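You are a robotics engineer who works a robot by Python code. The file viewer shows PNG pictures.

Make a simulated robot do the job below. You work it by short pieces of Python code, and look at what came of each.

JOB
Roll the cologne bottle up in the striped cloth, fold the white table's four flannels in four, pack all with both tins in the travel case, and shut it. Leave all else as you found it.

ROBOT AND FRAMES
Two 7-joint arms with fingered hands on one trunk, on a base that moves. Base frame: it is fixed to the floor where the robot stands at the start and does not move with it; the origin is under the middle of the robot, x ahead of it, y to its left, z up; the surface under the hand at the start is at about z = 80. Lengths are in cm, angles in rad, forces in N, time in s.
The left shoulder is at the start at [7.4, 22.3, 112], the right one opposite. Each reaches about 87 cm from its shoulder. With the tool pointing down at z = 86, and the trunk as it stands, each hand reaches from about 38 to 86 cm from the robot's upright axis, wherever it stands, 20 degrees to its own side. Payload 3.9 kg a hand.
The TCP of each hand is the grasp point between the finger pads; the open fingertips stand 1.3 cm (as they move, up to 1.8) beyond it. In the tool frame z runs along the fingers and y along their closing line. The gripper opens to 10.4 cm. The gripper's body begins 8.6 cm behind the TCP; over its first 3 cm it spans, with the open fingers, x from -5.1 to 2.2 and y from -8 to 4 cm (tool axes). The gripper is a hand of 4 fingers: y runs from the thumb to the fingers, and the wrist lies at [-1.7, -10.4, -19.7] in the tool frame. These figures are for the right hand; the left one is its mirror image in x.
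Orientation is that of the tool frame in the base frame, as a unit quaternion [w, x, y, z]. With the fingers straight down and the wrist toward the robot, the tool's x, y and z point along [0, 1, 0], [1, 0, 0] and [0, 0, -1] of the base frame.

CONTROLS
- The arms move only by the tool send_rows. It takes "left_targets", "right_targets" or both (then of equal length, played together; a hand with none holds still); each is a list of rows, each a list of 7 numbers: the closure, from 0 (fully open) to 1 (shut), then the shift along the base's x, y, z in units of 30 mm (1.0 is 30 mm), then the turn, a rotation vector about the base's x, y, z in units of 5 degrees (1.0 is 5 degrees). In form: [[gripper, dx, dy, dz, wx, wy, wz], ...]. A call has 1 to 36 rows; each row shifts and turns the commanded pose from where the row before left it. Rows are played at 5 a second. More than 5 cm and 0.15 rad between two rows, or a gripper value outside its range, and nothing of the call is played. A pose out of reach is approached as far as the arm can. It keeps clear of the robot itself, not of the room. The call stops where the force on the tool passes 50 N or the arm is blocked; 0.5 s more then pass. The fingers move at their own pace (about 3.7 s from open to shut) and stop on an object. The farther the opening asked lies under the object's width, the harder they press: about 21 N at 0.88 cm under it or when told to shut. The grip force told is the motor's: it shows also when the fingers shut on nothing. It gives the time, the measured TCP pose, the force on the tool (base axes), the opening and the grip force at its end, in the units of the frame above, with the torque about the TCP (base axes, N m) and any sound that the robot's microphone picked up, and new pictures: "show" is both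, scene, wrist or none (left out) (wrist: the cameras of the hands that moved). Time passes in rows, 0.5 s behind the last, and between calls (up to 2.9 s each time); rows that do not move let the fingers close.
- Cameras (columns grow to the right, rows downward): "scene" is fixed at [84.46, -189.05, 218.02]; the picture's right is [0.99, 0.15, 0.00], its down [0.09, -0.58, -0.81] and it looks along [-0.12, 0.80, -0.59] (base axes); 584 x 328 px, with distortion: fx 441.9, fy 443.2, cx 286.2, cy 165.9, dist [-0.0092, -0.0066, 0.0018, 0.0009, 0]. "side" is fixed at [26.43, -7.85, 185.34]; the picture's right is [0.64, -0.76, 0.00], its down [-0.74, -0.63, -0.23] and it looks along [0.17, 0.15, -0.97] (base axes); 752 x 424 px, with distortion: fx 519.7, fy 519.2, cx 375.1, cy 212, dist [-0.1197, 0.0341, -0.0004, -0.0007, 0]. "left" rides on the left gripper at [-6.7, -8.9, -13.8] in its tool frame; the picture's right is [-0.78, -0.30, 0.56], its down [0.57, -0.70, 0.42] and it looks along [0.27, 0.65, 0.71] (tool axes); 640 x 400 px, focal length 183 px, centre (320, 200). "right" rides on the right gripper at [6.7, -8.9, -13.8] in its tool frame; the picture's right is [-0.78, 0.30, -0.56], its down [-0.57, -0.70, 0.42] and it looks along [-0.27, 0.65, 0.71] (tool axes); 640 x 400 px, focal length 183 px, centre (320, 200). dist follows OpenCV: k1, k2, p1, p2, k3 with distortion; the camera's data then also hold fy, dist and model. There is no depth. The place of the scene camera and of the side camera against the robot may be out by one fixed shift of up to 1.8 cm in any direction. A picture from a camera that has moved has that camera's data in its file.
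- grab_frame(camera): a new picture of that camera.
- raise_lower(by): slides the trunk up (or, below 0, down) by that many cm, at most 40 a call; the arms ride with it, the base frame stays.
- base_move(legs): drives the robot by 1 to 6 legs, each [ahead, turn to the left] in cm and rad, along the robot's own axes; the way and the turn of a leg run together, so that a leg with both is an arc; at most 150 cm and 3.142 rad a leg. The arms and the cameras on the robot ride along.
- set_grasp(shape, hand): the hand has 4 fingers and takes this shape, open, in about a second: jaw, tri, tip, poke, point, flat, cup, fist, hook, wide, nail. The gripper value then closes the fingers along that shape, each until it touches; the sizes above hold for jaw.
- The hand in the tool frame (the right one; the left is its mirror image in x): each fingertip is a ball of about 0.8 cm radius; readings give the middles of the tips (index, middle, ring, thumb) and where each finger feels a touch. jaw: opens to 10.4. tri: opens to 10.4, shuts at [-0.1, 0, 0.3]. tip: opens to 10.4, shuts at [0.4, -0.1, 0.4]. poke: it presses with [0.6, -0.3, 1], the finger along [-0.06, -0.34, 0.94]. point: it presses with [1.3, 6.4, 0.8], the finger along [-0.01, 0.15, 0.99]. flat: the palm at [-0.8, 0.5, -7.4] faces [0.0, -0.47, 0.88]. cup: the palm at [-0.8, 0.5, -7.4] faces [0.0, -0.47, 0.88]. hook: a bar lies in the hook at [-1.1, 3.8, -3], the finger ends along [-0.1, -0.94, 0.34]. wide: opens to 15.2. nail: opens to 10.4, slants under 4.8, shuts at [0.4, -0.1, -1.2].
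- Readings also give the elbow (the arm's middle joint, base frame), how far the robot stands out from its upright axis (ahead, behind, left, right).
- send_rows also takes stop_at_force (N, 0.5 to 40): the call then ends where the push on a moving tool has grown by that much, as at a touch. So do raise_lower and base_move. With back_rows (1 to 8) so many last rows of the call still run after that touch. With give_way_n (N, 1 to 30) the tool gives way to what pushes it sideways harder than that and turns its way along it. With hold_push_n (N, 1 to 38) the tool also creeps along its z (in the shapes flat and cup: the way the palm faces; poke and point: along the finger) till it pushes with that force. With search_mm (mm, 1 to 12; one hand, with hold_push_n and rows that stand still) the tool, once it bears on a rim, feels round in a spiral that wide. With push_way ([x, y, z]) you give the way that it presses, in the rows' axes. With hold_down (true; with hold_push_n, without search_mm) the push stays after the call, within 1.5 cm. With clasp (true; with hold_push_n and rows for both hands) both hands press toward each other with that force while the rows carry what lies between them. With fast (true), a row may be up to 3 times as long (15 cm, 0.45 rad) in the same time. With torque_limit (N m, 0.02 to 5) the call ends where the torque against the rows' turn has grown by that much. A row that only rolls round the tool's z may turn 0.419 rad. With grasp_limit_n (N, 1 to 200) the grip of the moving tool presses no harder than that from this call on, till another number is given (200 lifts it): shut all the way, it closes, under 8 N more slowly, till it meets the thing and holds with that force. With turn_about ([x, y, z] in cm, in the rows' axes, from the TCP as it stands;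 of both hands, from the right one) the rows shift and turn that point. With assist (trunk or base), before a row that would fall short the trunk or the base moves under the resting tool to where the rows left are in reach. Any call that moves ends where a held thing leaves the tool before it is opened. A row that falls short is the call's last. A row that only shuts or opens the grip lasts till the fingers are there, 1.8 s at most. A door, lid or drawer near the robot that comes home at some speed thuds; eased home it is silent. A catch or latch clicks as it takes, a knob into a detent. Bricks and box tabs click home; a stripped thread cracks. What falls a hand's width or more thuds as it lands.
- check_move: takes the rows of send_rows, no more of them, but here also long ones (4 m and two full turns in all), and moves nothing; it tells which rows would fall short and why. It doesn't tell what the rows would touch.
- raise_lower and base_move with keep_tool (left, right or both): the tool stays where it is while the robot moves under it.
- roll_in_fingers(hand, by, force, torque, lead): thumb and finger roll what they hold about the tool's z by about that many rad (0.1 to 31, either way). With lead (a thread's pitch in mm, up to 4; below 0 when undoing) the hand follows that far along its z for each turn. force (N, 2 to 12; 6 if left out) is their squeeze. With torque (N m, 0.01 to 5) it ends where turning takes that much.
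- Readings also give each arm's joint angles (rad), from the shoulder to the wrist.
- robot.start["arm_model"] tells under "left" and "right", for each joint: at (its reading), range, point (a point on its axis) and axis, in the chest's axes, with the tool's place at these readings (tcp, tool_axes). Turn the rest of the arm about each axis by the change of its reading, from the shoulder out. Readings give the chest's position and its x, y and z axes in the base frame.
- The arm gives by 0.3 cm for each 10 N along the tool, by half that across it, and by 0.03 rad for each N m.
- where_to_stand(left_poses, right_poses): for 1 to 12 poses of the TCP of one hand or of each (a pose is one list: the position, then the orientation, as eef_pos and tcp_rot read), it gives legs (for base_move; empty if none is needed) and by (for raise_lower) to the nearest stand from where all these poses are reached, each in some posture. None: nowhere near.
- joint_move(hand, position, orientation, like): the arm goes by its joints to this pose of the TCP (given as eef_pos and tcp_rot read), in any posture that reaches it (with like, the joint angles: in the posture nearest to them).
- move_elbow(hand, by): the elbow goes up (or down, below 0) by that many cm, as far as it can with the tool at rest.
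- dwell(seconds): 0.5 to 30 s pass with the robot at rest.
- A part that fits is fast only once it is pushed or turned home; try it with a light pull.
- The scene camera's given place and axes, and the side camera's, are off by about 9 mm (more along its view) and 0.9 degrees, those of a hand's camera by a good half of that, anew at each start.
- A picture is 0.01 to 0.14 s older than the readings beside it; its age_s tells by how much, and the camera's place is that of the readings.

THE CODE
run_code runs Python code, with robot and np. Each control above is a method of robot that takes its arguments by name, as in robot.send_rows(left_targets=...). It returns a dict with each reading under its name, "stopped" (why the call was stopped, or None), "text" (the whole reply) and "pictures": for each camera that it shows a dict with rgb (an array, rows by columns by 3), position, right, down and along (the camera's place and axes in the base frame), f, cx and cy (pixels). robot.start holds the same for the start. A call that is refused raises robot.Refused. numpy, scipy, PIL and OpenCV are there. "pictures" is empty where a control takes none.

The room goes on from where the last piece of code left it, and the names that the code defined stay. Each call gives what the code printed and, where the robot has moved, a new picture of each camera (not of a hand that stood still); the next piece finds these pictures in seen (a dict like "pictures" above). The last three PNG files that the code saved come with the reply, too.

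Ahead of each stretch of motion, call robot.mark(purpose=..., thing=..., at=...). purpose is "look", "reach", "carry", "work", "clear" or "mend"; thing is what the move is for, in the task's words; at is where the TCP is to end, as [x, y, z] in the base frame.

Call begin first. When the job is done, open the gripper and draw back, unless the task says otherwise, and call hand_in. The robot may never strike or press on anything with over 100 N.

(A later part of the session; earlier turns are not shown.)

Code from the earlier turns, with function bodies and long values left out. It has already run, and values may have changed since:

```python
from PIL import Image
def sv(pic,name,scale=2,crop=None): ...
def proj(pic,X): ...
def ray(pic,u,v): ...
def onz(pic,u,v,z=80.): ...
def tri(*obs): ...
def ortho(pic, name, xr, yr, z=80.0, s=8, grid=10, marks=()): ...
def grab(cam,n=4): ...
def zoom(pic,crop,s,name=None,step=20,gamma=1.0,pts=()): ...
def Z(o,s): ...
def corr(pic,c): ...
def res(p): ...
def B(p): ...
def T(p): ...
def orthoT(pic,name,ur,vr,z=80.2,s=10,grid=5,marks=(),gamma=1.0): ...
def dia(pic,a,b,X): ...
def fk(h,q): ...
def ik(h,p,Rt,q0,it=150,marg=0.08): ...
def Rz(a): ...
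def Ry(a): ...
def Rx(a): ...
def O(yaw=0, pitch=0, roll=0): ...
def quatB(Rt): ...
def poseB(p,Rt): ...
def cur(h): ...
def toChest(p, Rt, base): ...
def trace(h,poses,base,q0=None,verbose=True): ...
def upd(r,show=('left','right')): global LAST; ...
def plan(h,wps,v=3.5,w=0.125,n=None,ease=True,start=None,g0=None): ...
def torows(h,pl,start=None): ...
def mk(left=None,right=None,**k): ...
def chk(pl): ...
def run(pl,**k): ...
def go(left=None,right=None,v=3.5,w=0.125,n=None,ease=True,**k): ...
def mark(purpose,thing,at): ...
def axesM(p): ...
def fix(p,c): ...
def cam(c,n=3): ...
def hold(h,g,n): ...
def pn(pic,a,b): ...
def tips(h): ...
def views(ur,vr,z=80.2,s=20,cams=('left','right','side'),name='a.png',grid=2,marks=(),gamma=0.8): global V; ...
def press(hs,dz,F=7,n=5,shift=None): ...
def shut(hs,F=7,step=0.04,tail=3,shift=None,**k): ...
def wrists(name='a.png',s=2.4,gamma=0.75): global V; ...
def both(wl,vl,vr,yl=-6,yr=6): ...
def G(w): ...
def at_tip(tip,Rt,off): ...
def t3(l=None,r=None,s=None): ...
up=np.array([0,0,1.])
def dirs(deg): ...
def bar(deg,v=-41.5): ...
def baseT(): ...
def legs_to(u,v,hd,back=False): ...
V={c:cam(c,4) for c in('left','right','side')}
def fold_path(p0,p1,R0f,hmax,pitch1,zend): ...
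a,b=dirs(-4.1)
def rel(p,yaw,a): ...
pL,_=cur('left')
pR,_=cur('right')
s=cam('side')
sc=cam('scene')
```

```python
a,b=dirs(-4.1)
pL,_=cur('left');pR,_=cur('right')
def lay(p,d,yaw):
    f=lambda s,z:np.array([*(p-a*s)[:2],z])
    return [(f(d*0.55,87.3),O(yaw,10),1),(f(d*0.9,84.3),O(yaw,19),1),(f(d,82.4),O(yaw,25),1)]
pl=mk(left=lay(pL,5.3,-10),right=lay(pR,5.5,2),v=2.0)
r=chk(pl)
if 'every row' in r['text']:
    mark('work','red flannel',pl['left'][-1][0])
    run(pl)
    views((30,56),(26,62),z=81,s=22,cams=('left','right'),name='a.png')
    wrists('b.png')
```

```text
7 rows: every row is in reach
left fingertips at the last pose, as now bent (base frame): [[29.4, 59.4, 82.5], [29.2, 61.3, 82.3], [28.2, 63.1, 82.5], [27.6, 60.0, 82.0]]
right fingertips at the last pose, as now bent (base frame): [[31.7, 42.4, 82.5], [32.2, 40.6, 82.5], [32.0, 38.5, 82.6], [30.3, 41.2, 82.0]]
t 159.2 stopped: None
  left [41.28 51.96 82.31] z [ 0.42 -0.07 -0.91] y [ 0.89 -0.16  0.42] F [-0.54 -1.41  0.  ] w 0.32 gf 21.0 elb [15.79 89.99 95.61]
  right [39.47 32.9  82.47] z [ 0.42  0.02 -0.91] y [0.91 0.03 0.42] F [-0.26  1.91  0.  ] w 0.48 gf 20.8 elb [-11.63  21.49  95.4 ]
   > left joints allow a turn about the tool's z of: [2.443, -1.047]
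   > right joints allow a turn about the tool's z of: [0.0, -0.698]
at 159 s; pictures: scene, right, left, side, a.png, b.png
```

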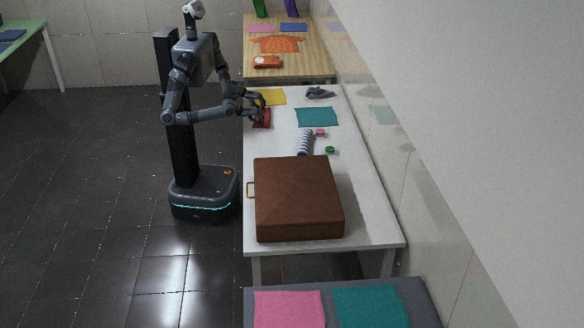

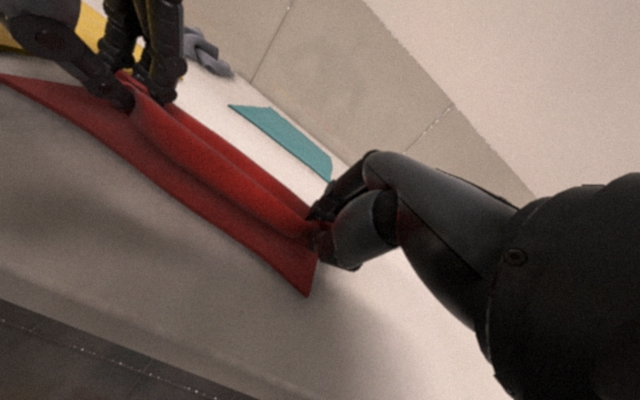

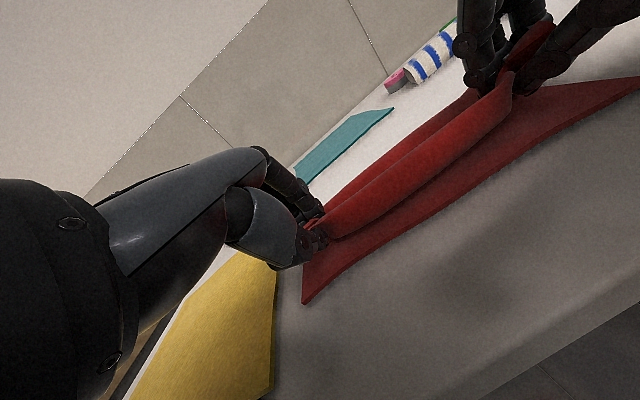

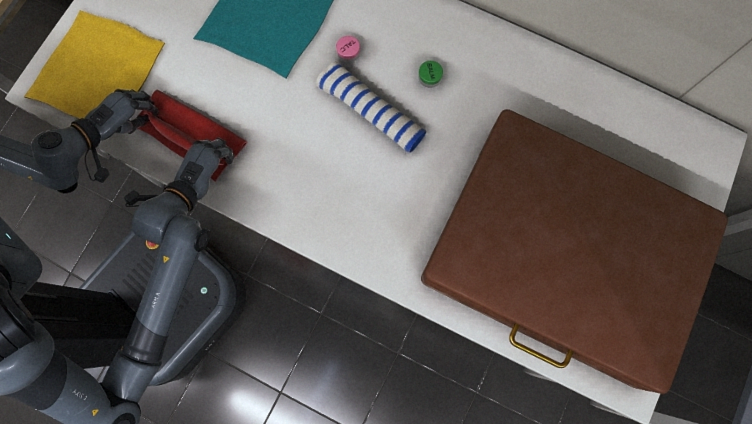

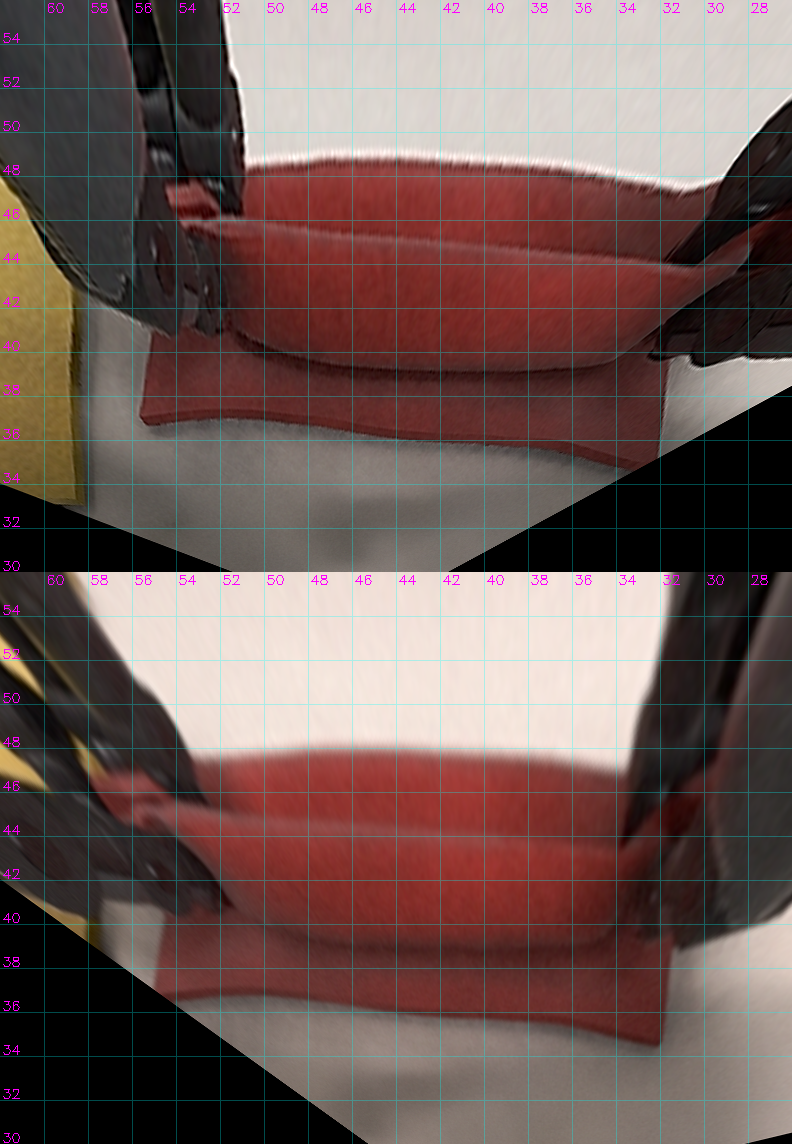

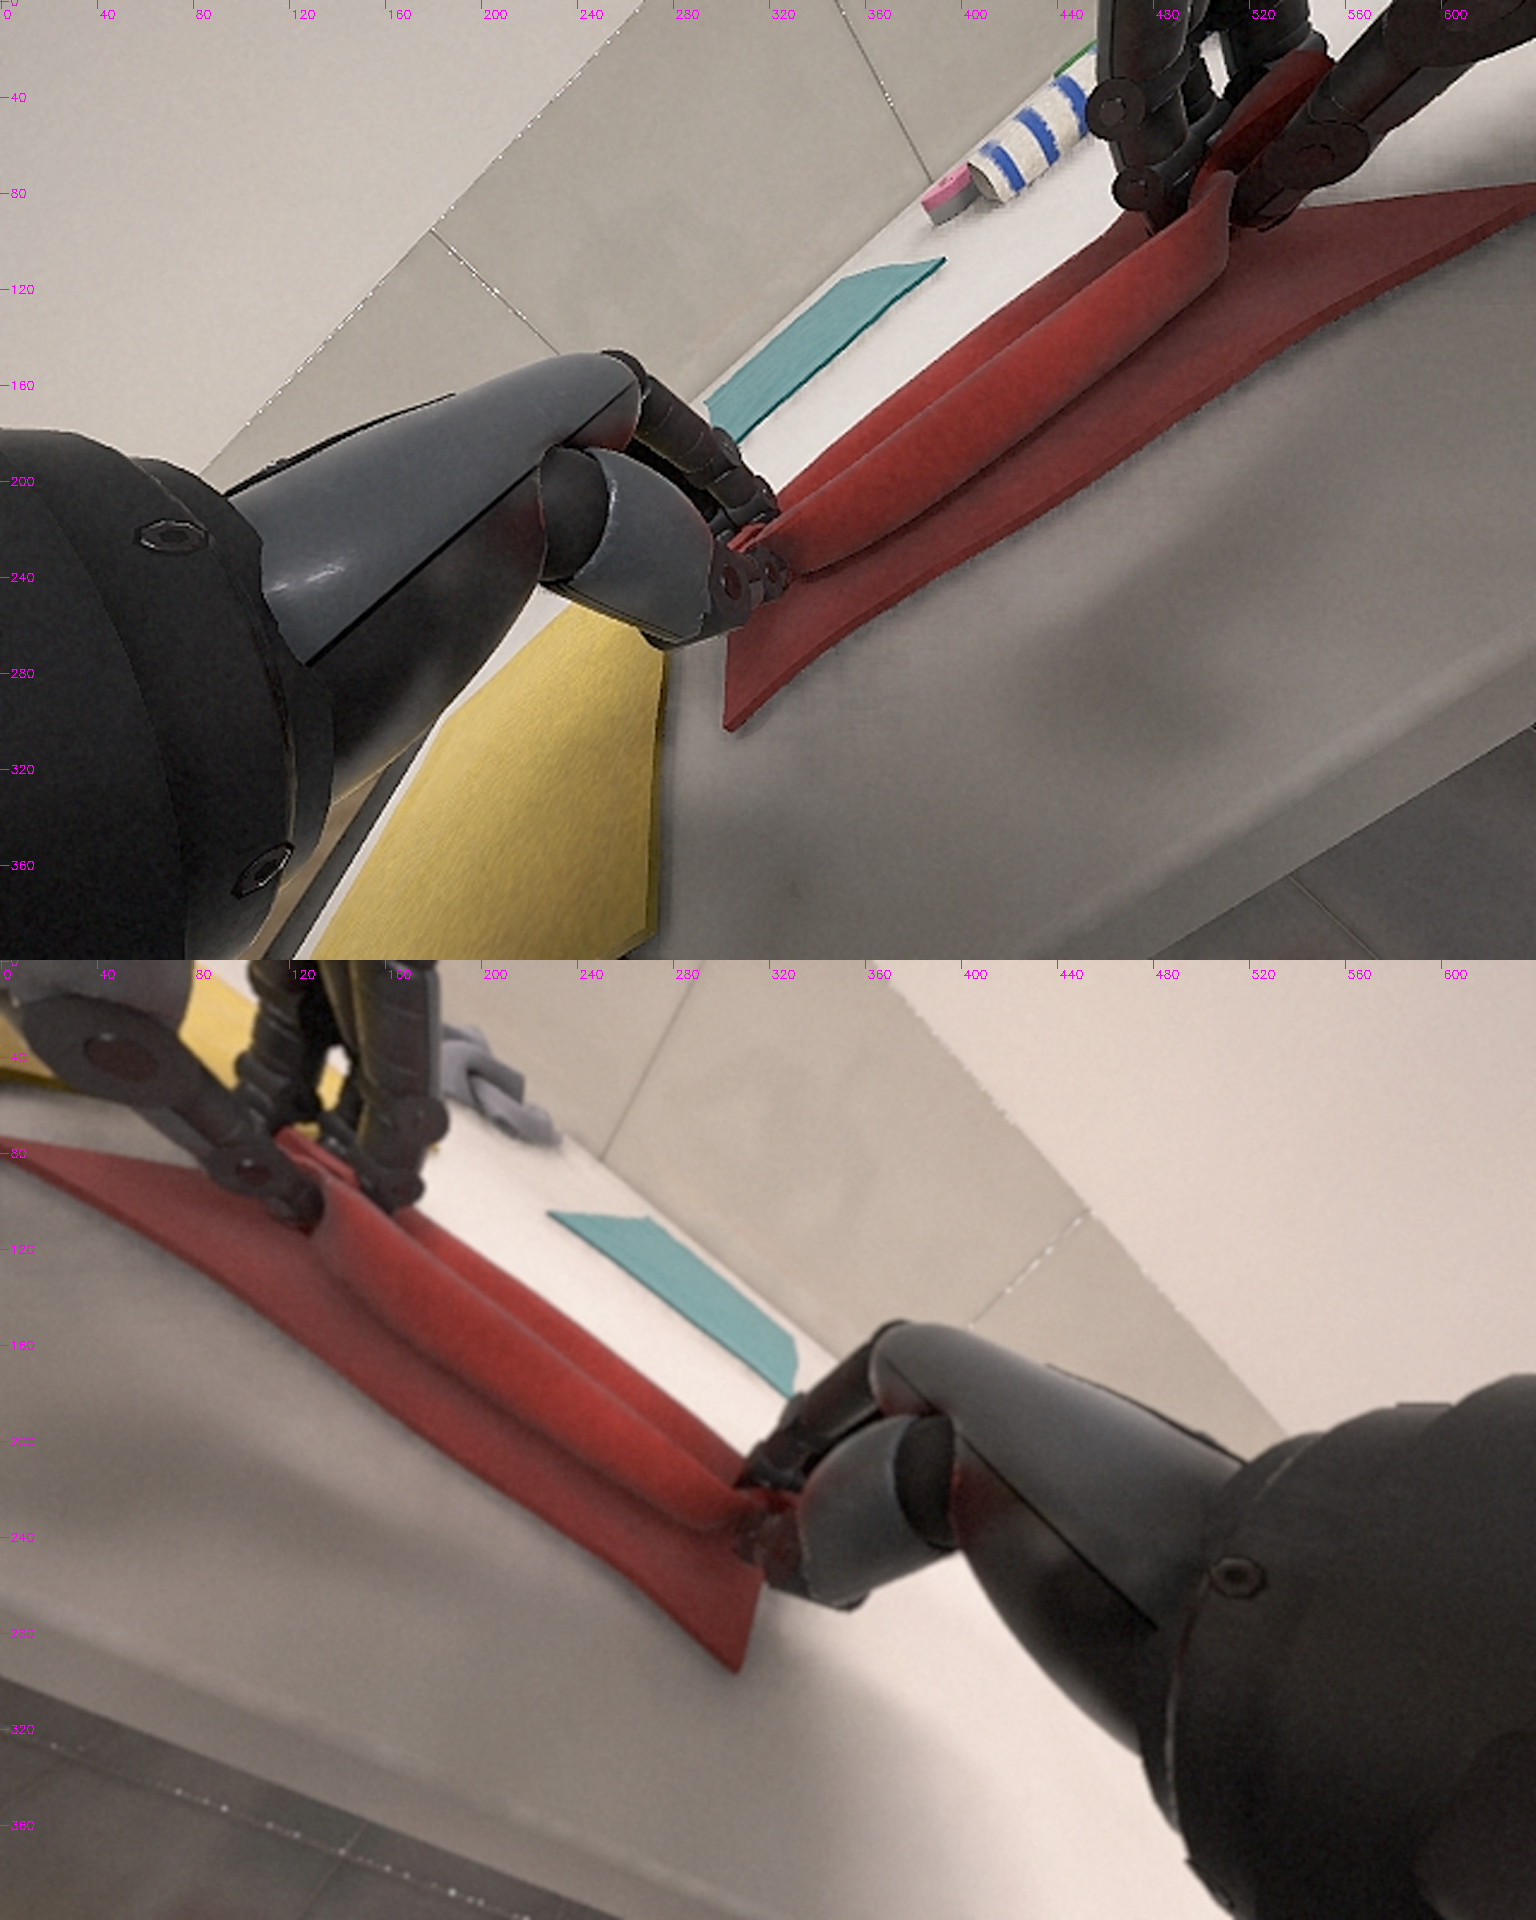

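```python
S=cam('side',5)
im1=orthoT(S,None,(30,56),(26,62),80.8,28,2,(),0.7)
im2=orthoT(S,None,(30,56),(26,62),82.5,28,2,(),0.7)
Image.fromarray(np.vstack([im1,im2])).save('a.png')
print(tips('left'),tips('right'))
Image.fromarray(np.hstack([zoom(V['left'],(440,0,640,160),5,None,20,0.6),zoom(V['right'],(40,0,240,160),5,None,20,0.6)])).save('b.png')
```

```text
[[42.25 50.93 82.4 ]
 [42.65 52.8  82.24]
 [42.03 54.85 82.46]
 [40.8  51.89 81.96]] [[40.72 33.65 82.62]
 [40.77 31.78 82.68]
 [40.04 29.99 82.56]
 [39.02 32.87 82.18]]
at 159 s; pictures: a.png, b.png
```

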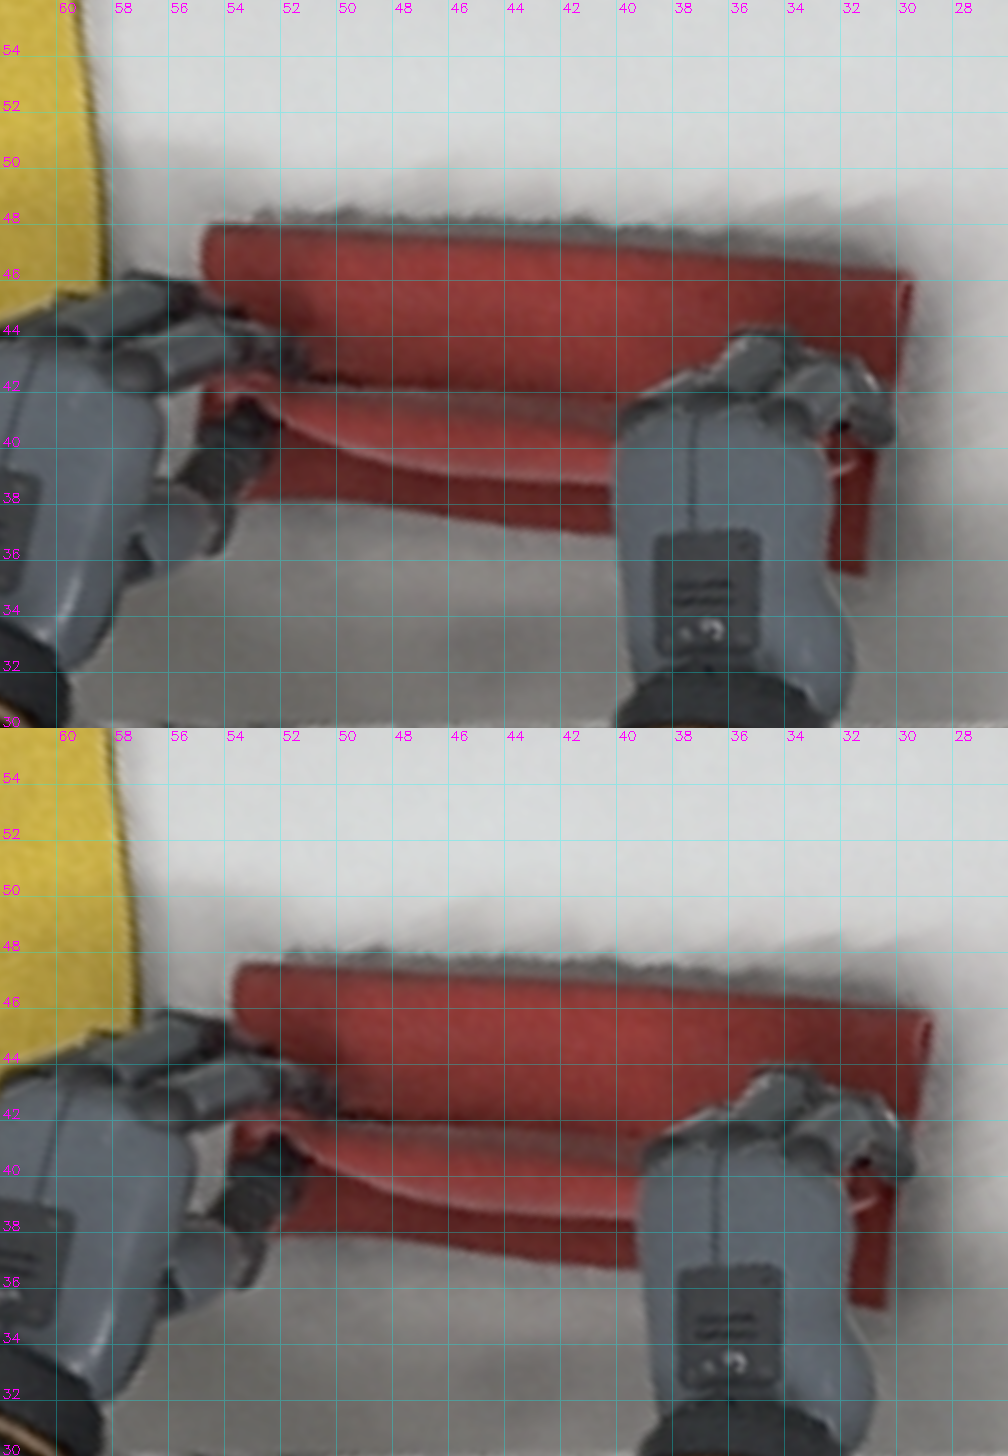

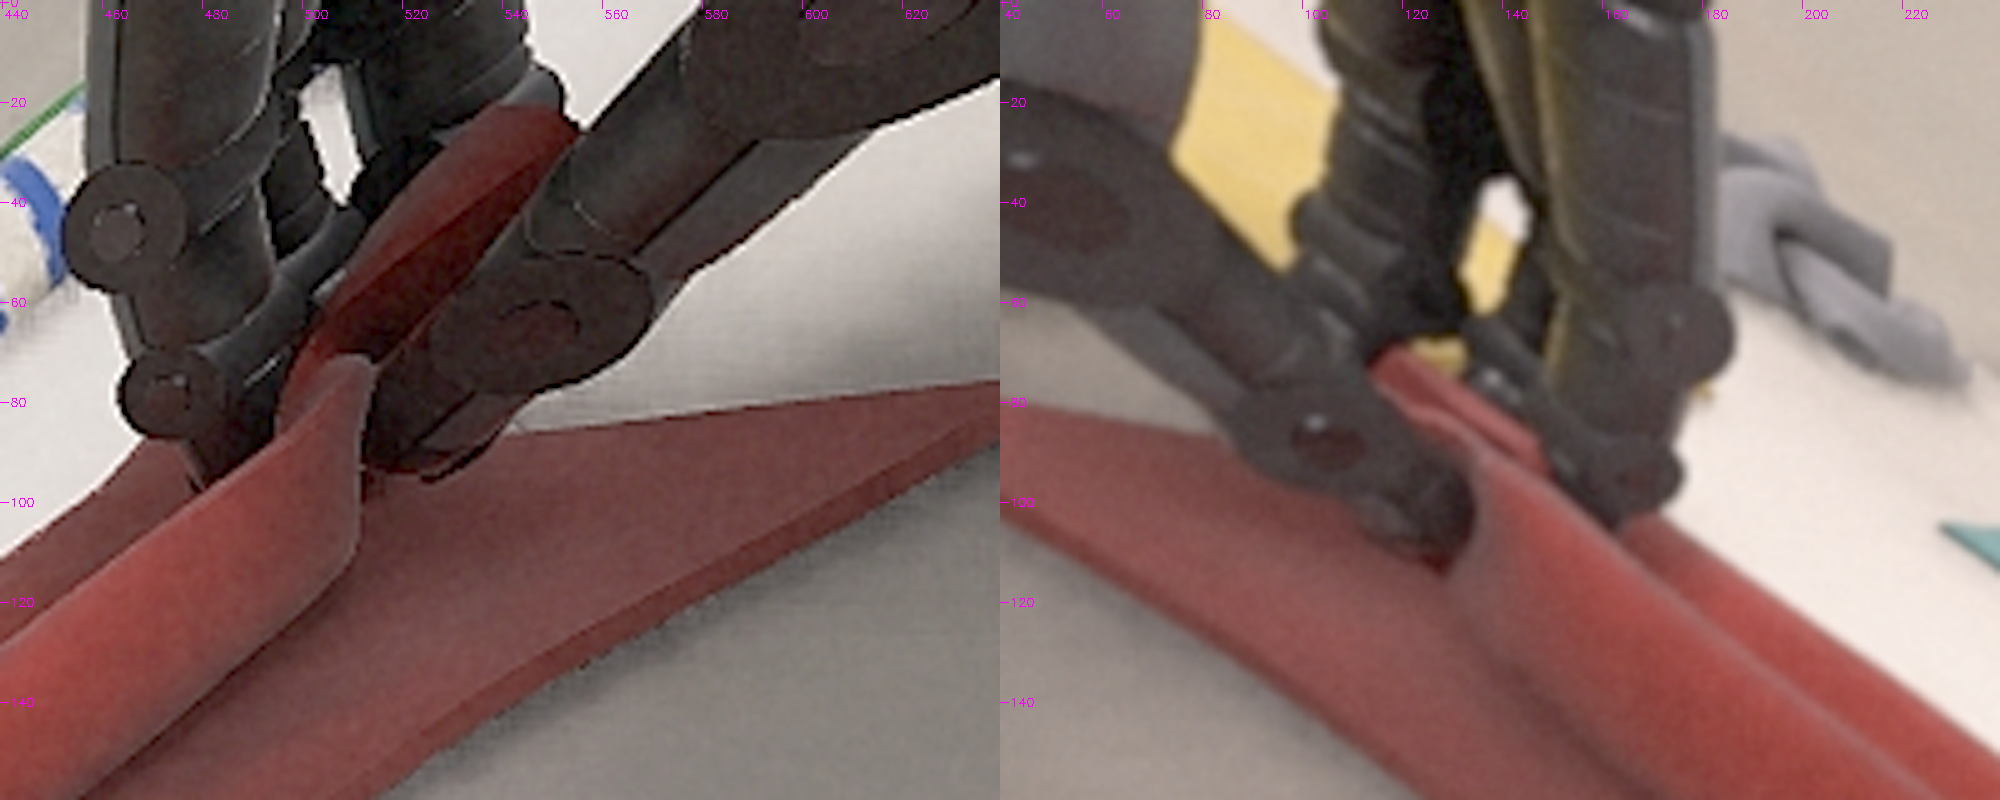

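```python
pL,_=cur('left');pR,_=cur('right')
def back(p,d,yaw):
    f=lambda s,z:np.array([*(p+a*s)[:2],z])
    return [(f(1.6,85.0),O(yaw,18),1),(f(d+1.8,85.5),O(yaw,12),1),(f(d+0.5,83.8),O(yaw,15),1),(f(d,82.3),O(yaw,18),1)]
pl=mk(left=back(pL,3.1,-10),right=back(pR,2.7,2),v=2.0)
r=chk(pl)
if 'every row' in r['text']:
    mark('mend','red flannel',pl['left'][-1][0])
    run(pl)
    S=cam('side',5)
    orthoT(S,'a.png',(30,56),(26,62),80.8,28,2,(),0.7)
    wrists('b.png')
```

```text
7 rows: every row is in reach
left fingertips at the last pose, as now bent (base frame): [[32.4, 59.9, 82.3], [32.3, 61.8, 82.2], [31.3, 63.6, 82.4], [30.7, 60.5, 82.1]]
right fingertips at the last pose, as now bent (base frame): [[34.5, 42.9, 82.2], [34.9, 41.0, 82.2], [34.7, 39.0, 82.4], [33.0, 41.7, 82.0]]
t 161.1 stopped: None
  left [44.42 51.66 82.38] z [ 0.3  -0.05 -0.95] y [ 0.94 -0.16  0.3 ] F [-0.25 -1.07  0.8 ] w 0.29 gf 20.4 elb [17.6  88.53 95.08]
  right [42.19 32.69 82.16] z [ 0.31  0.01 -0.95] y [0.95 0.03 0.31] F [-0.14  1.99  0.4 ] w 0.48 gf 21.5 elb [-6.98 21.29 93.9 ]
   > left joints allow a turn about the tool's z of: [5.76, -0.873]
   > right joints allow a turn about the tool's z of: [0.0, -0.524]
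at 161 s; pictures: scene, right, left, side, a.png, b.png
```

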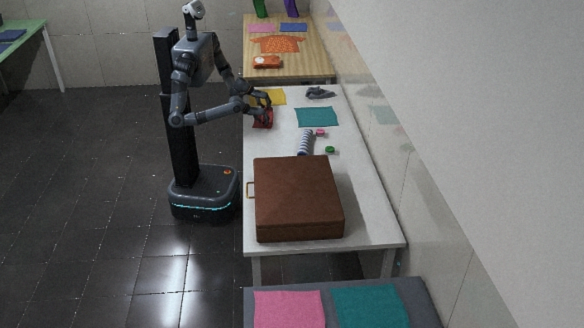

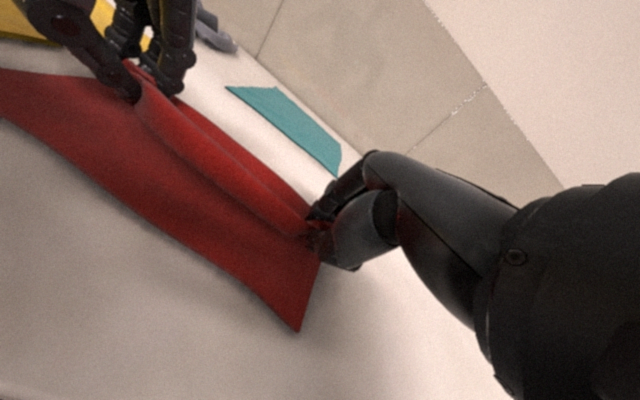

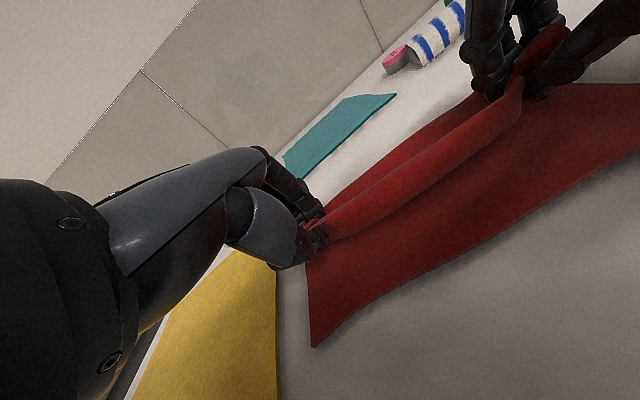

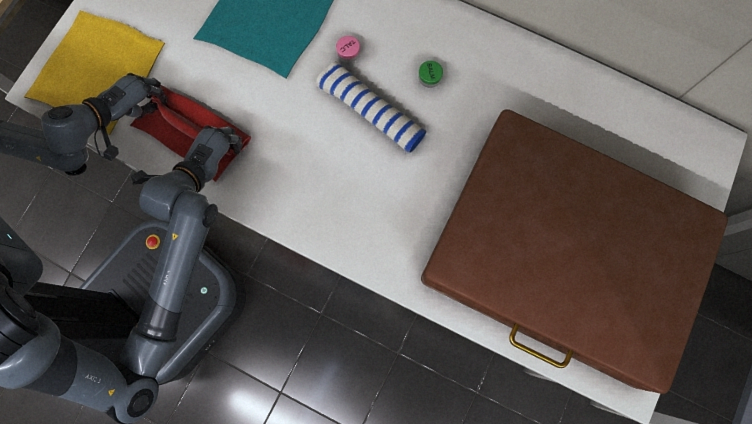

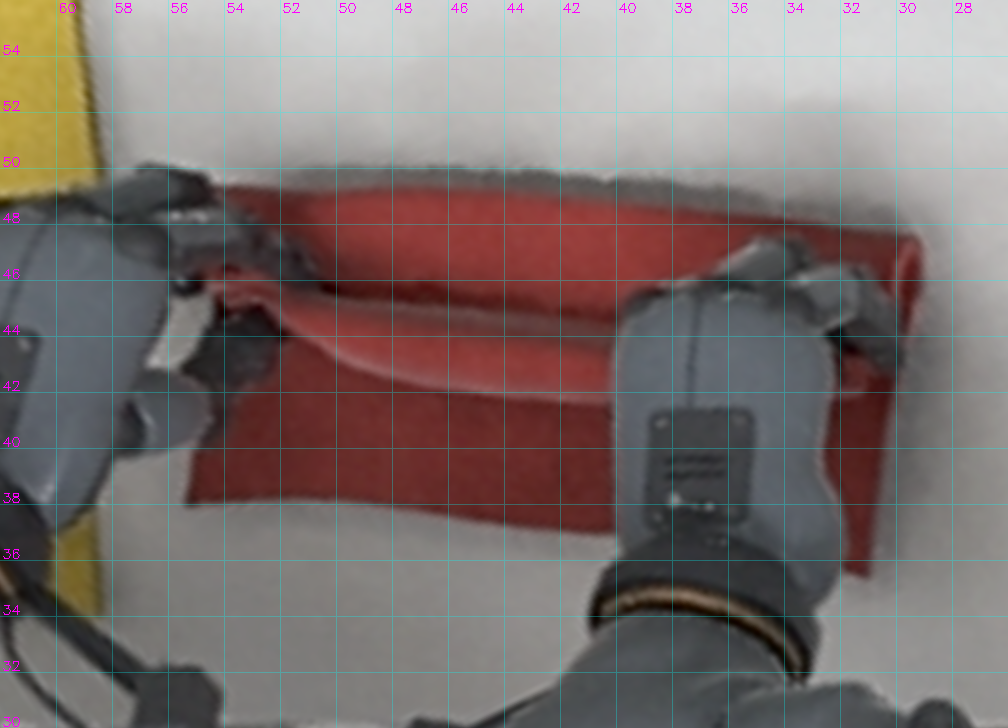

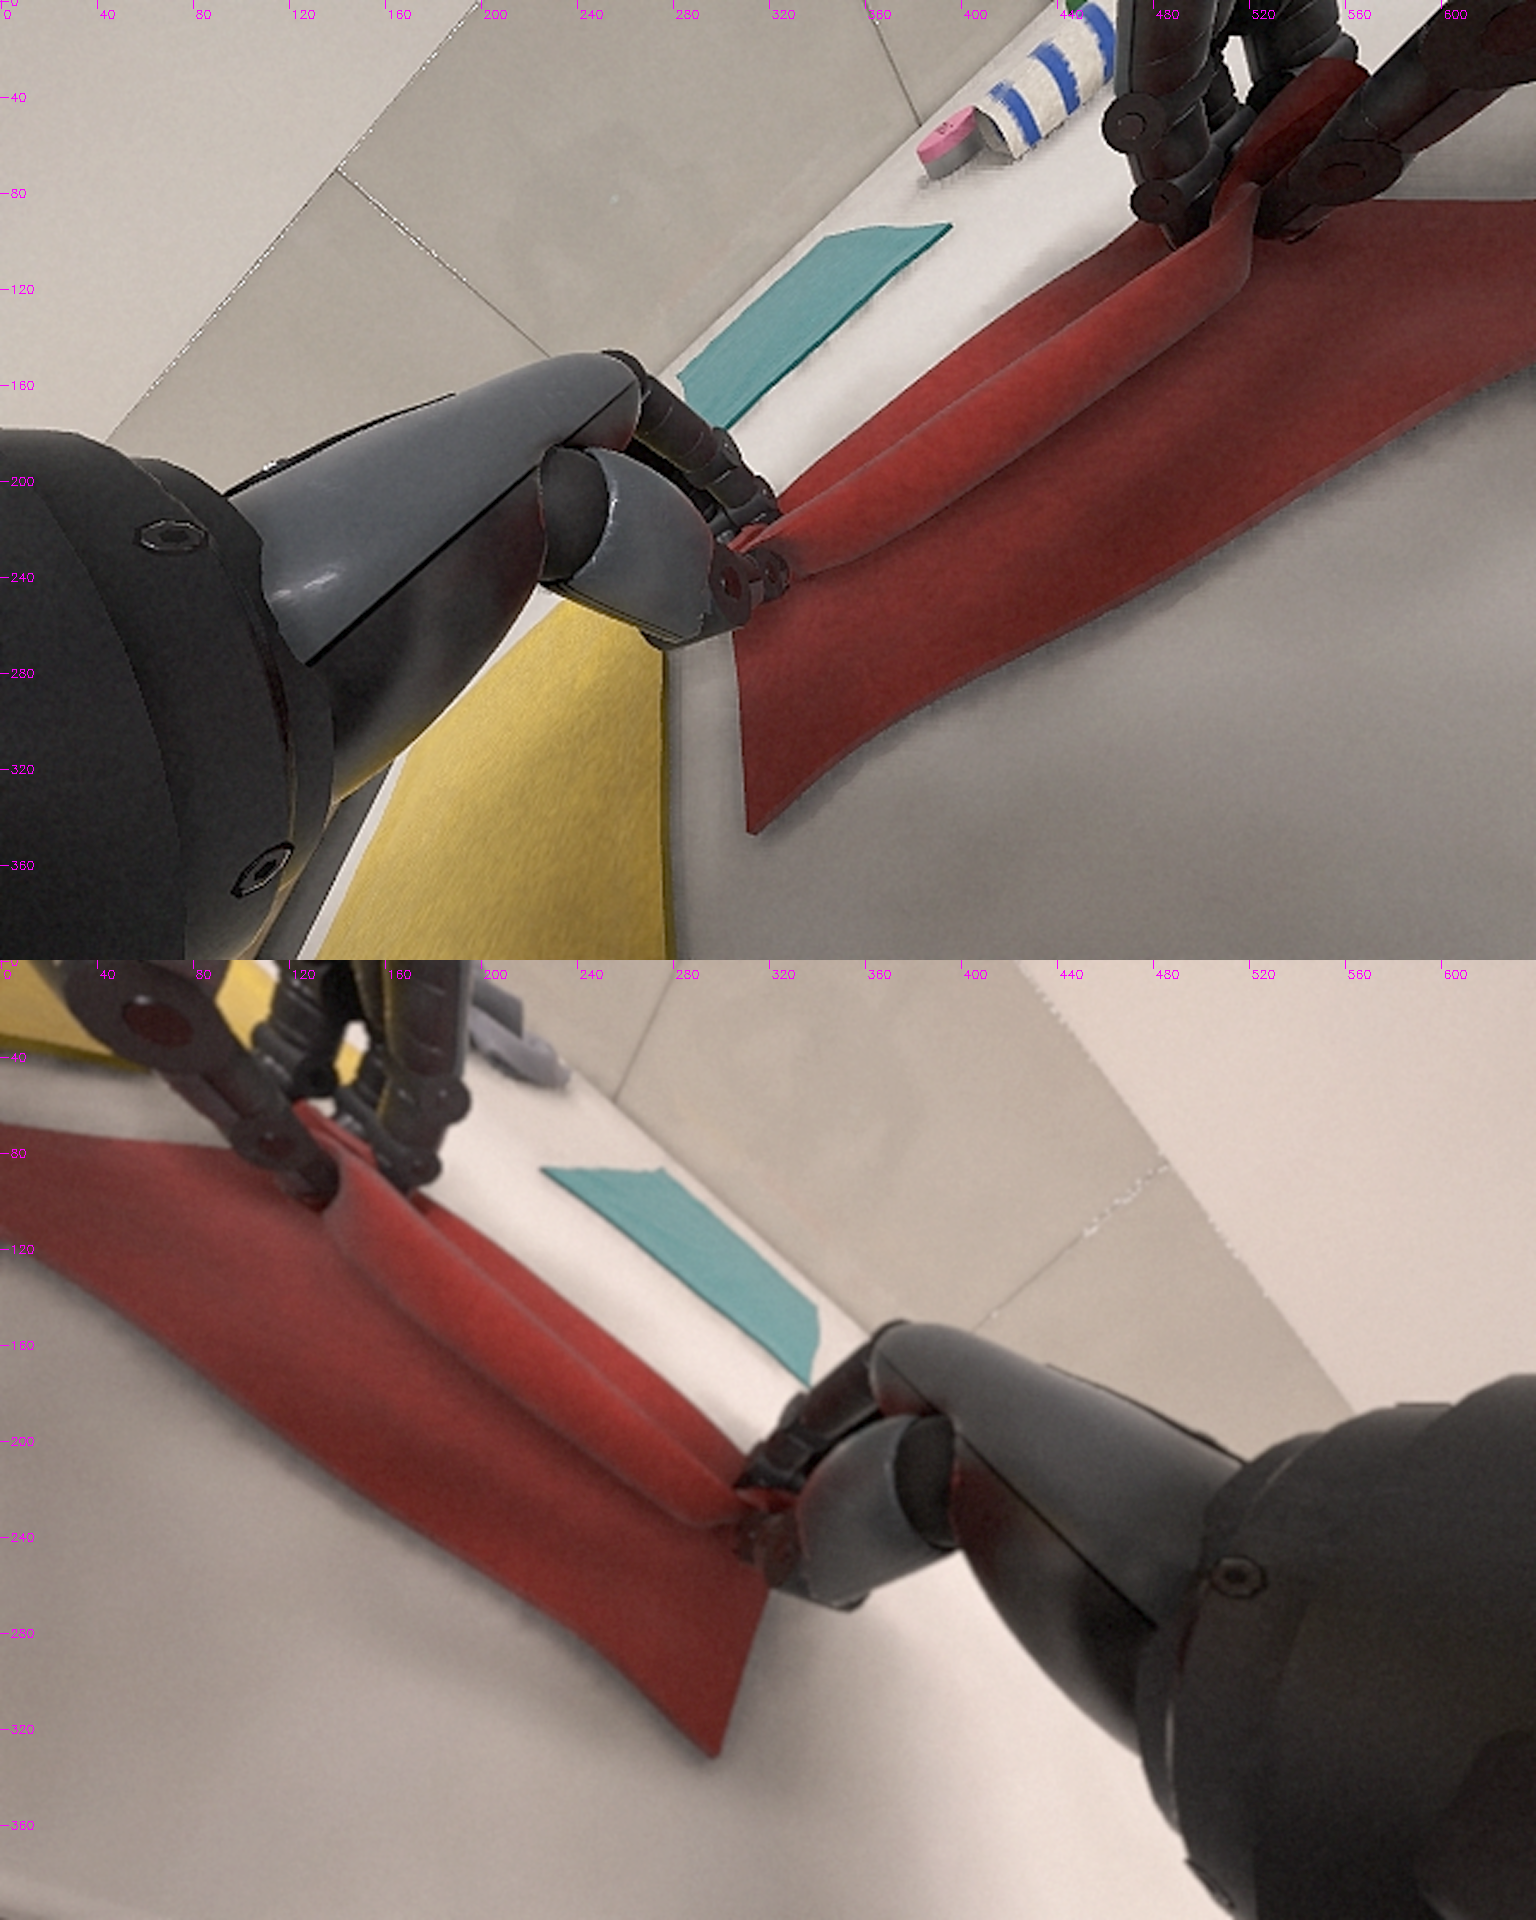

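```python
pL,_=cur('left');pR,_=cur('right')
def sweep(p,yaw,a,z=82.35,d=7.5,p0=18,w=3.6):
    f=lambda s,z:np.array([*(p-a*s)[:2],z])
    return [(f(0.5,z),O(yaw,p0*0.65),G(1.8)),(f(1.9,z),O(yaw,p0*0.2),G(w)),(f(d,z),O(yaw,0),G(w))]
pl=mk(left=sweep(pL,-10,a),right=sweep(pR,2,a),v=1.3)
r=chk(pl)
if 'every row' in r['text']:
    mark('work','red flannel',pl['left'][-1][0])
    run(pl)
    S=cam('side',5)
    orthoT(S,'a.png',(30,56),(26,62),80.8,28,2,(),0.7)
    wrists('b.png')
    print(tips('left'),tips('right'))
```

```text
13 rows: every row is in reach
left fingertips at the last pose, as now bent (base frame): [[25.0, 58.7, 81.9], [24.9, 60.6, 81.8], [23.9, 62.4, 82.3], [23.2, 59.3, 82.2]]
right fingertips at the last pose, as now bent (base frame): [[26.9, 41.6, 82.0], [27.5, 39.8, 82.0], [27.3, 37.8, 82.4], [25.6, 40.4, 82.3]]
t 164.2 stopped: None
  left [36.97 52.26 82.36] z [ 0.   -0.01 -1.  ] y [ 0.98 -0.17  0.  ] F [0.63 0.47 0.5 ] w 3.49 gf 0.0 elb [16.44 87.98 94.49]
  right [34.77 33.44 82.42] z [ 0. -0. -1.] y [1.   0.04 0.  ] F [ 0.17 -0.14  0.6 ] w 3.65 gf 0.2 elb [ -2.99  10.28 101.  ]
   > left joints allow a turn about the tool's z of: [5.061, -0.698]
   > right joints allow a turn about the tool's z of: [0.175, -0.524]
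[[39.37 50.93 81.97]
 [39.7  52.78 81.99]
 [40.11 54.98 82.34]
 [34.38 52.62 82.  ]] [[37.23 34.45 82.03]
 [37.39 32.48 81.99]
 [37.4  30.36 82.42]
 [32.15 33.32 82.11]]
at 164 s; pictures: scene, right, left, side, a.png, b.png
```

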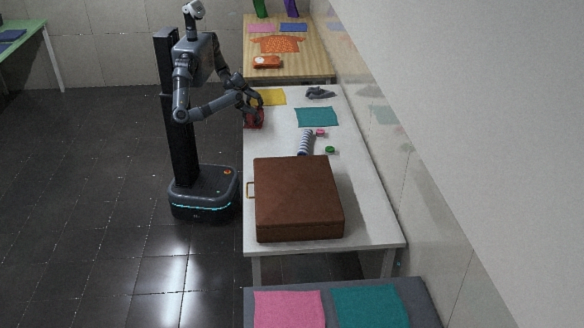

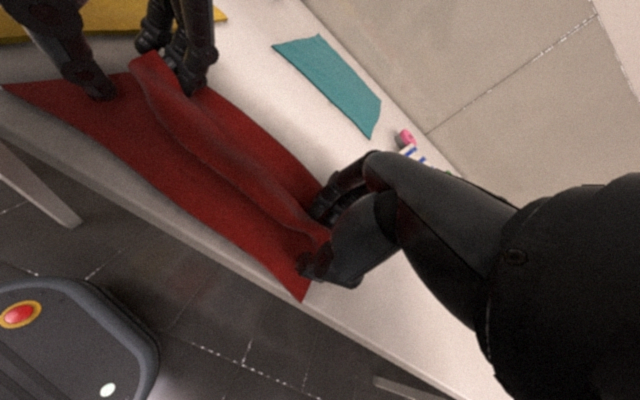

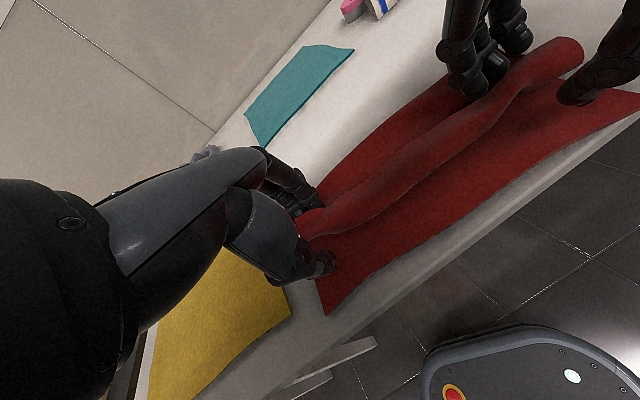

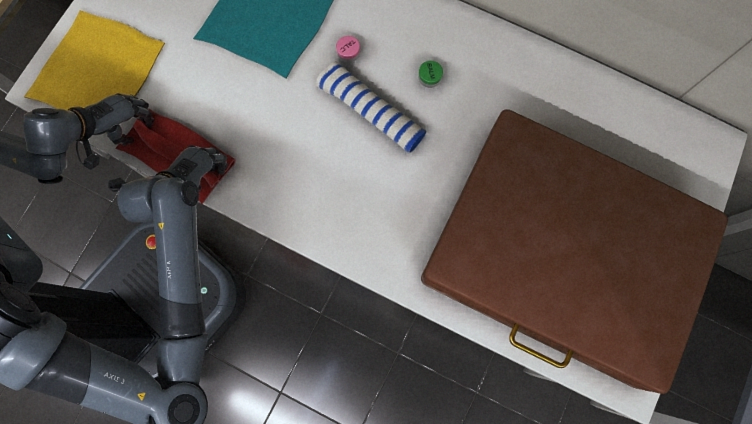

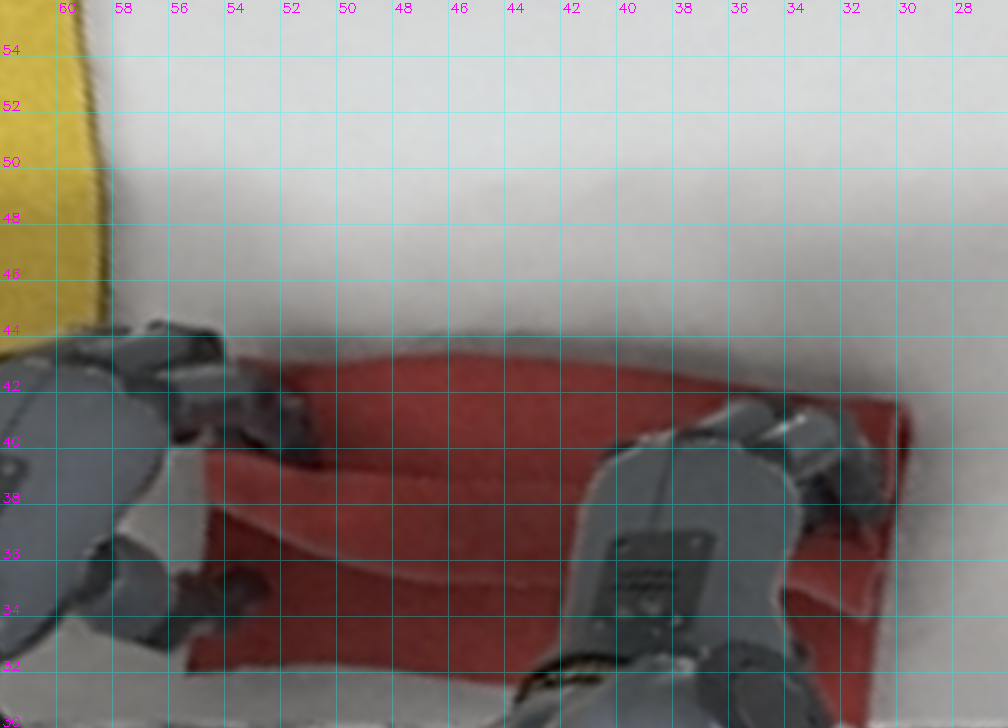

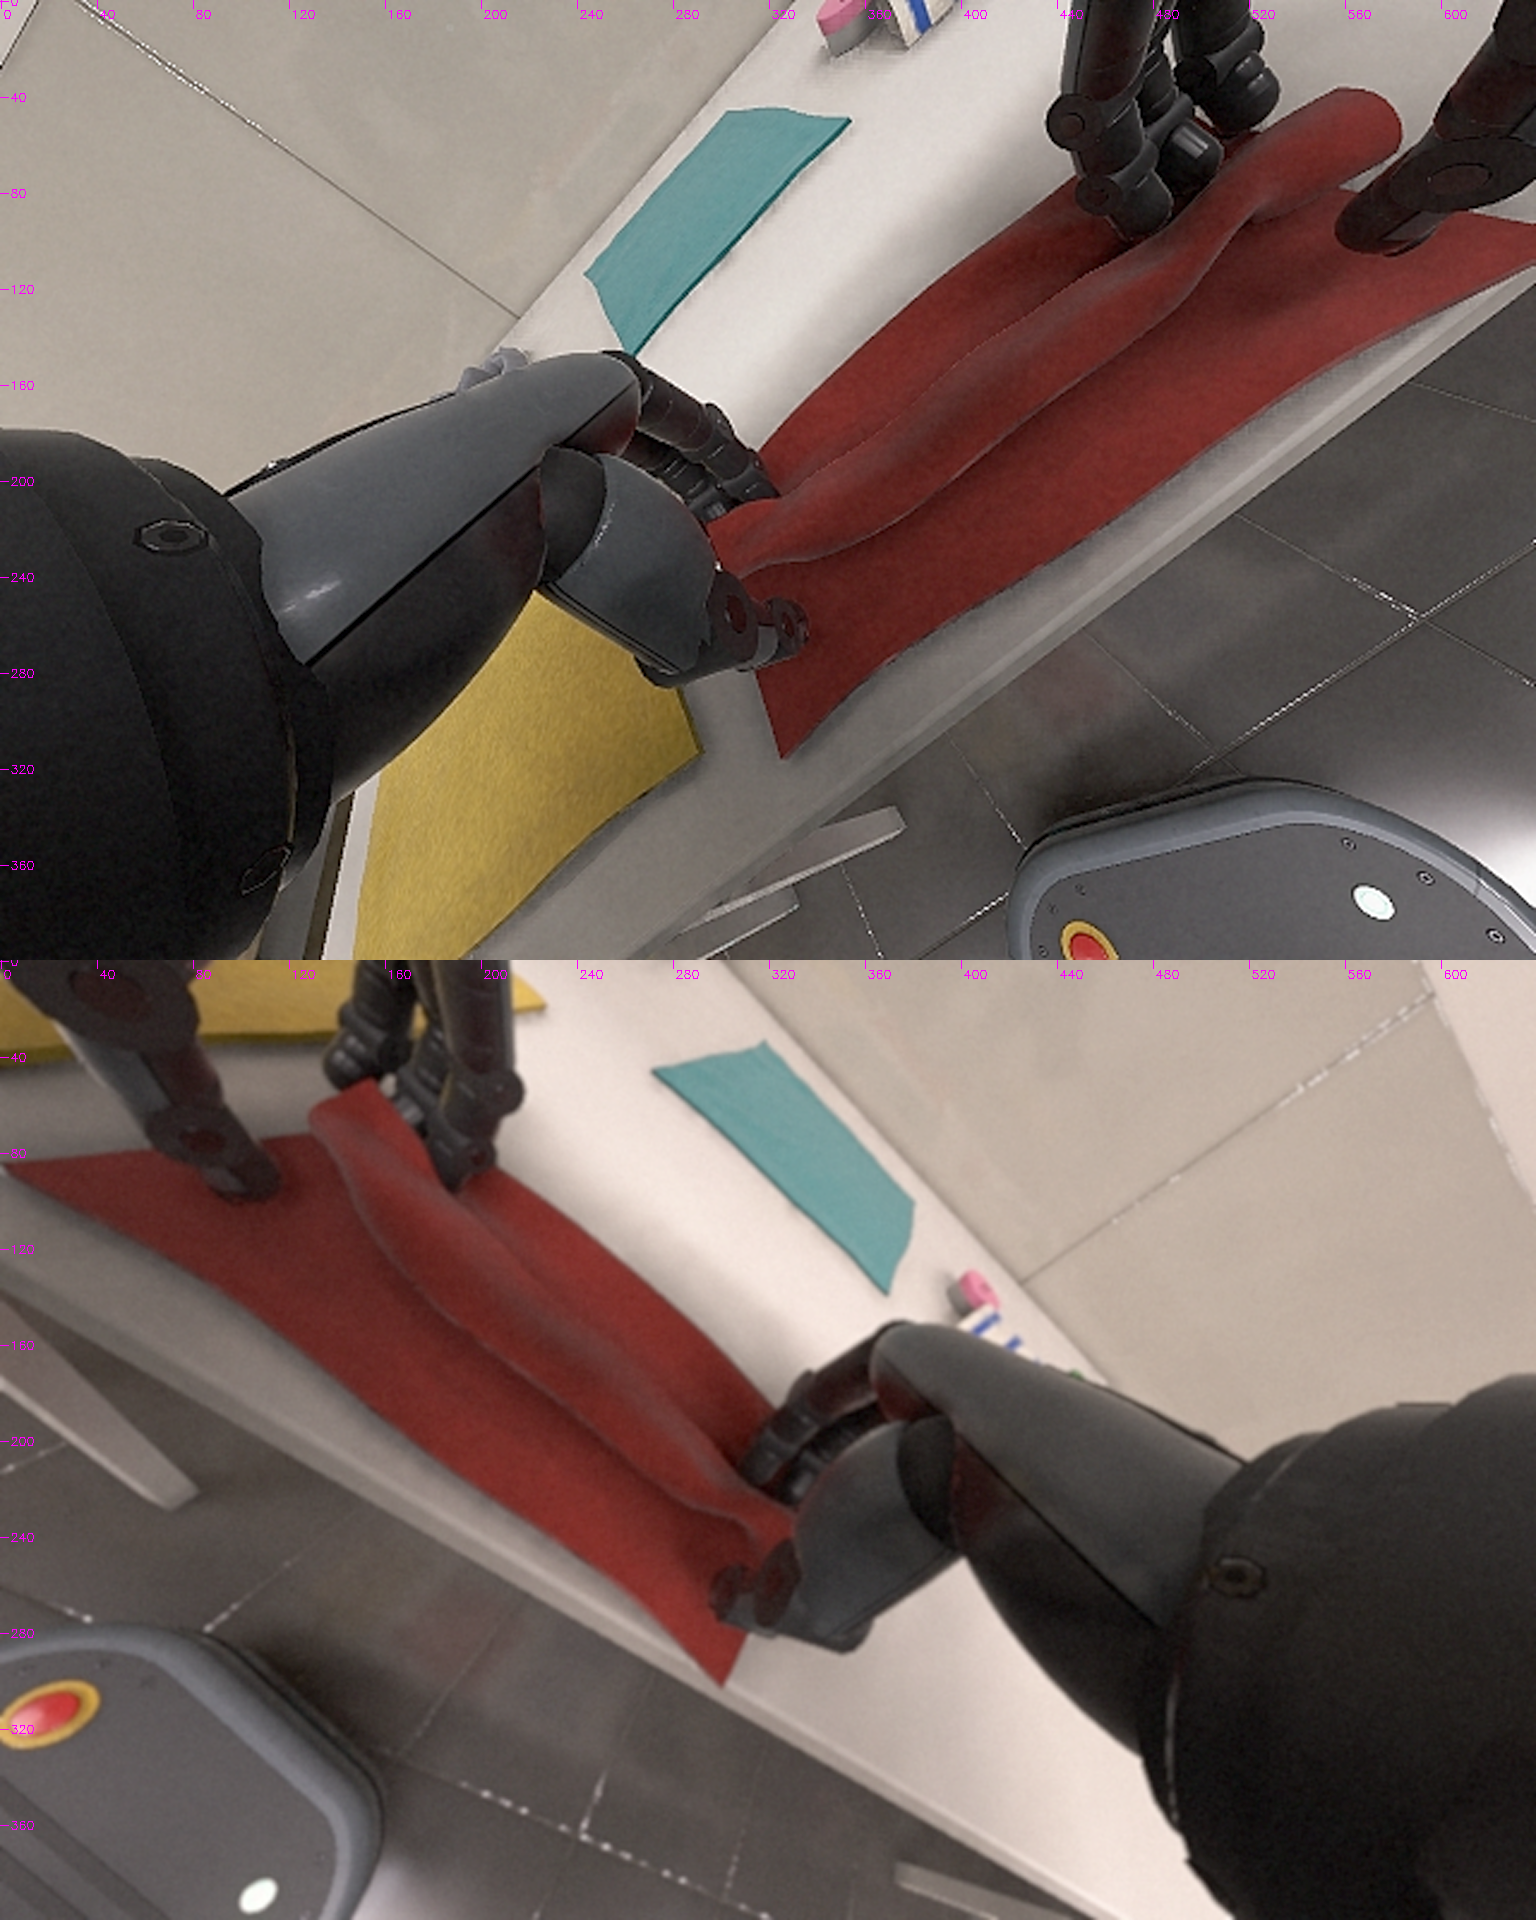

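```python
pL,_=cur('left');pR,_=cur('right')
def over(p,q,yaw):
    q=np.array(q,float)
    return [(p+[0.5,0,2.2],O(yaw,0),G(3.3)),(np.array([*(p*0.4+q*0.6)[:2],85.4]),O(yaw,-1),G(1.6)),(np.array([*q[:2],84.6]),O(yaw,-2),G(0.5)),(q,O(yaw,-2),G(0.5))]
pl=mk(left=over(pL,(41.1,51.2,83.4),-10),right=over(pR,(39.6,33.2,83.4),2),v=2.0)
r=chk(pl)
if 'every row' in r['text']:
    mark('mend','red flannel',pl['left'][-1][0])
    run(pl)
    S=cam('side',5)
    orthoT(S,'a.png',(28,50),(26,62),80.8,28,2,(),0.7)
    wrists('b.png')
    print(tips('left'),tips('right'))
```

```text
8 rows: every row is in reach
left fingertips at the last pose, as now bent (base frame): [[30.7, 58.6, 82.9], [30.6, 60.6, 82.9], [30.5, 62.7, 83.3], [25.5, 59.2, 83.1]]
right fingertips at the last pose, as now bent (base frame): [[33.0, 43.0, 82.9], [33.6, 41.1, 82.9], [34.2, 39.1, 83.3], [28.2, 40.7, 83.2]]
t 166.3 stopped: None
  left [41.02 51.21 83.32] z [-0.04  0.01 -1.  ] y [ 0.98 -0.17 -0.04] F [0.36 0.22 0.  ] w 0.61 gf 0.1 elb [19.02 85.51 94.2 ]
  right [39.57 33.19 83.38] z [-0.04 -0.   -1.  ] y [ 1.    0.03 -0.04] F [-0.13  0.34 -0.2 ] w 0.83 gf 5.8 elb [  3.11   9.64 101.81]
   > left joints allow a turn about the tool's z of: [4.712, -0.698]
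   > right joints allow a turn about the tool's z of: [6.109, -0.349]
[[41.81 50.27 82.84]
 [42.32 52.09 82.81]
 [42.53 53.95 83.3 ]
 [39.96 51.37 83.14]] [[40.75 34.01 83.  ]
 [40.58 32.18 83.1 ]
 [40.76 30.21 83.32]
 [38.63 33.09 83.18]]
at 166 s; pictures: scene, right, left, side, a.png, b.png
```

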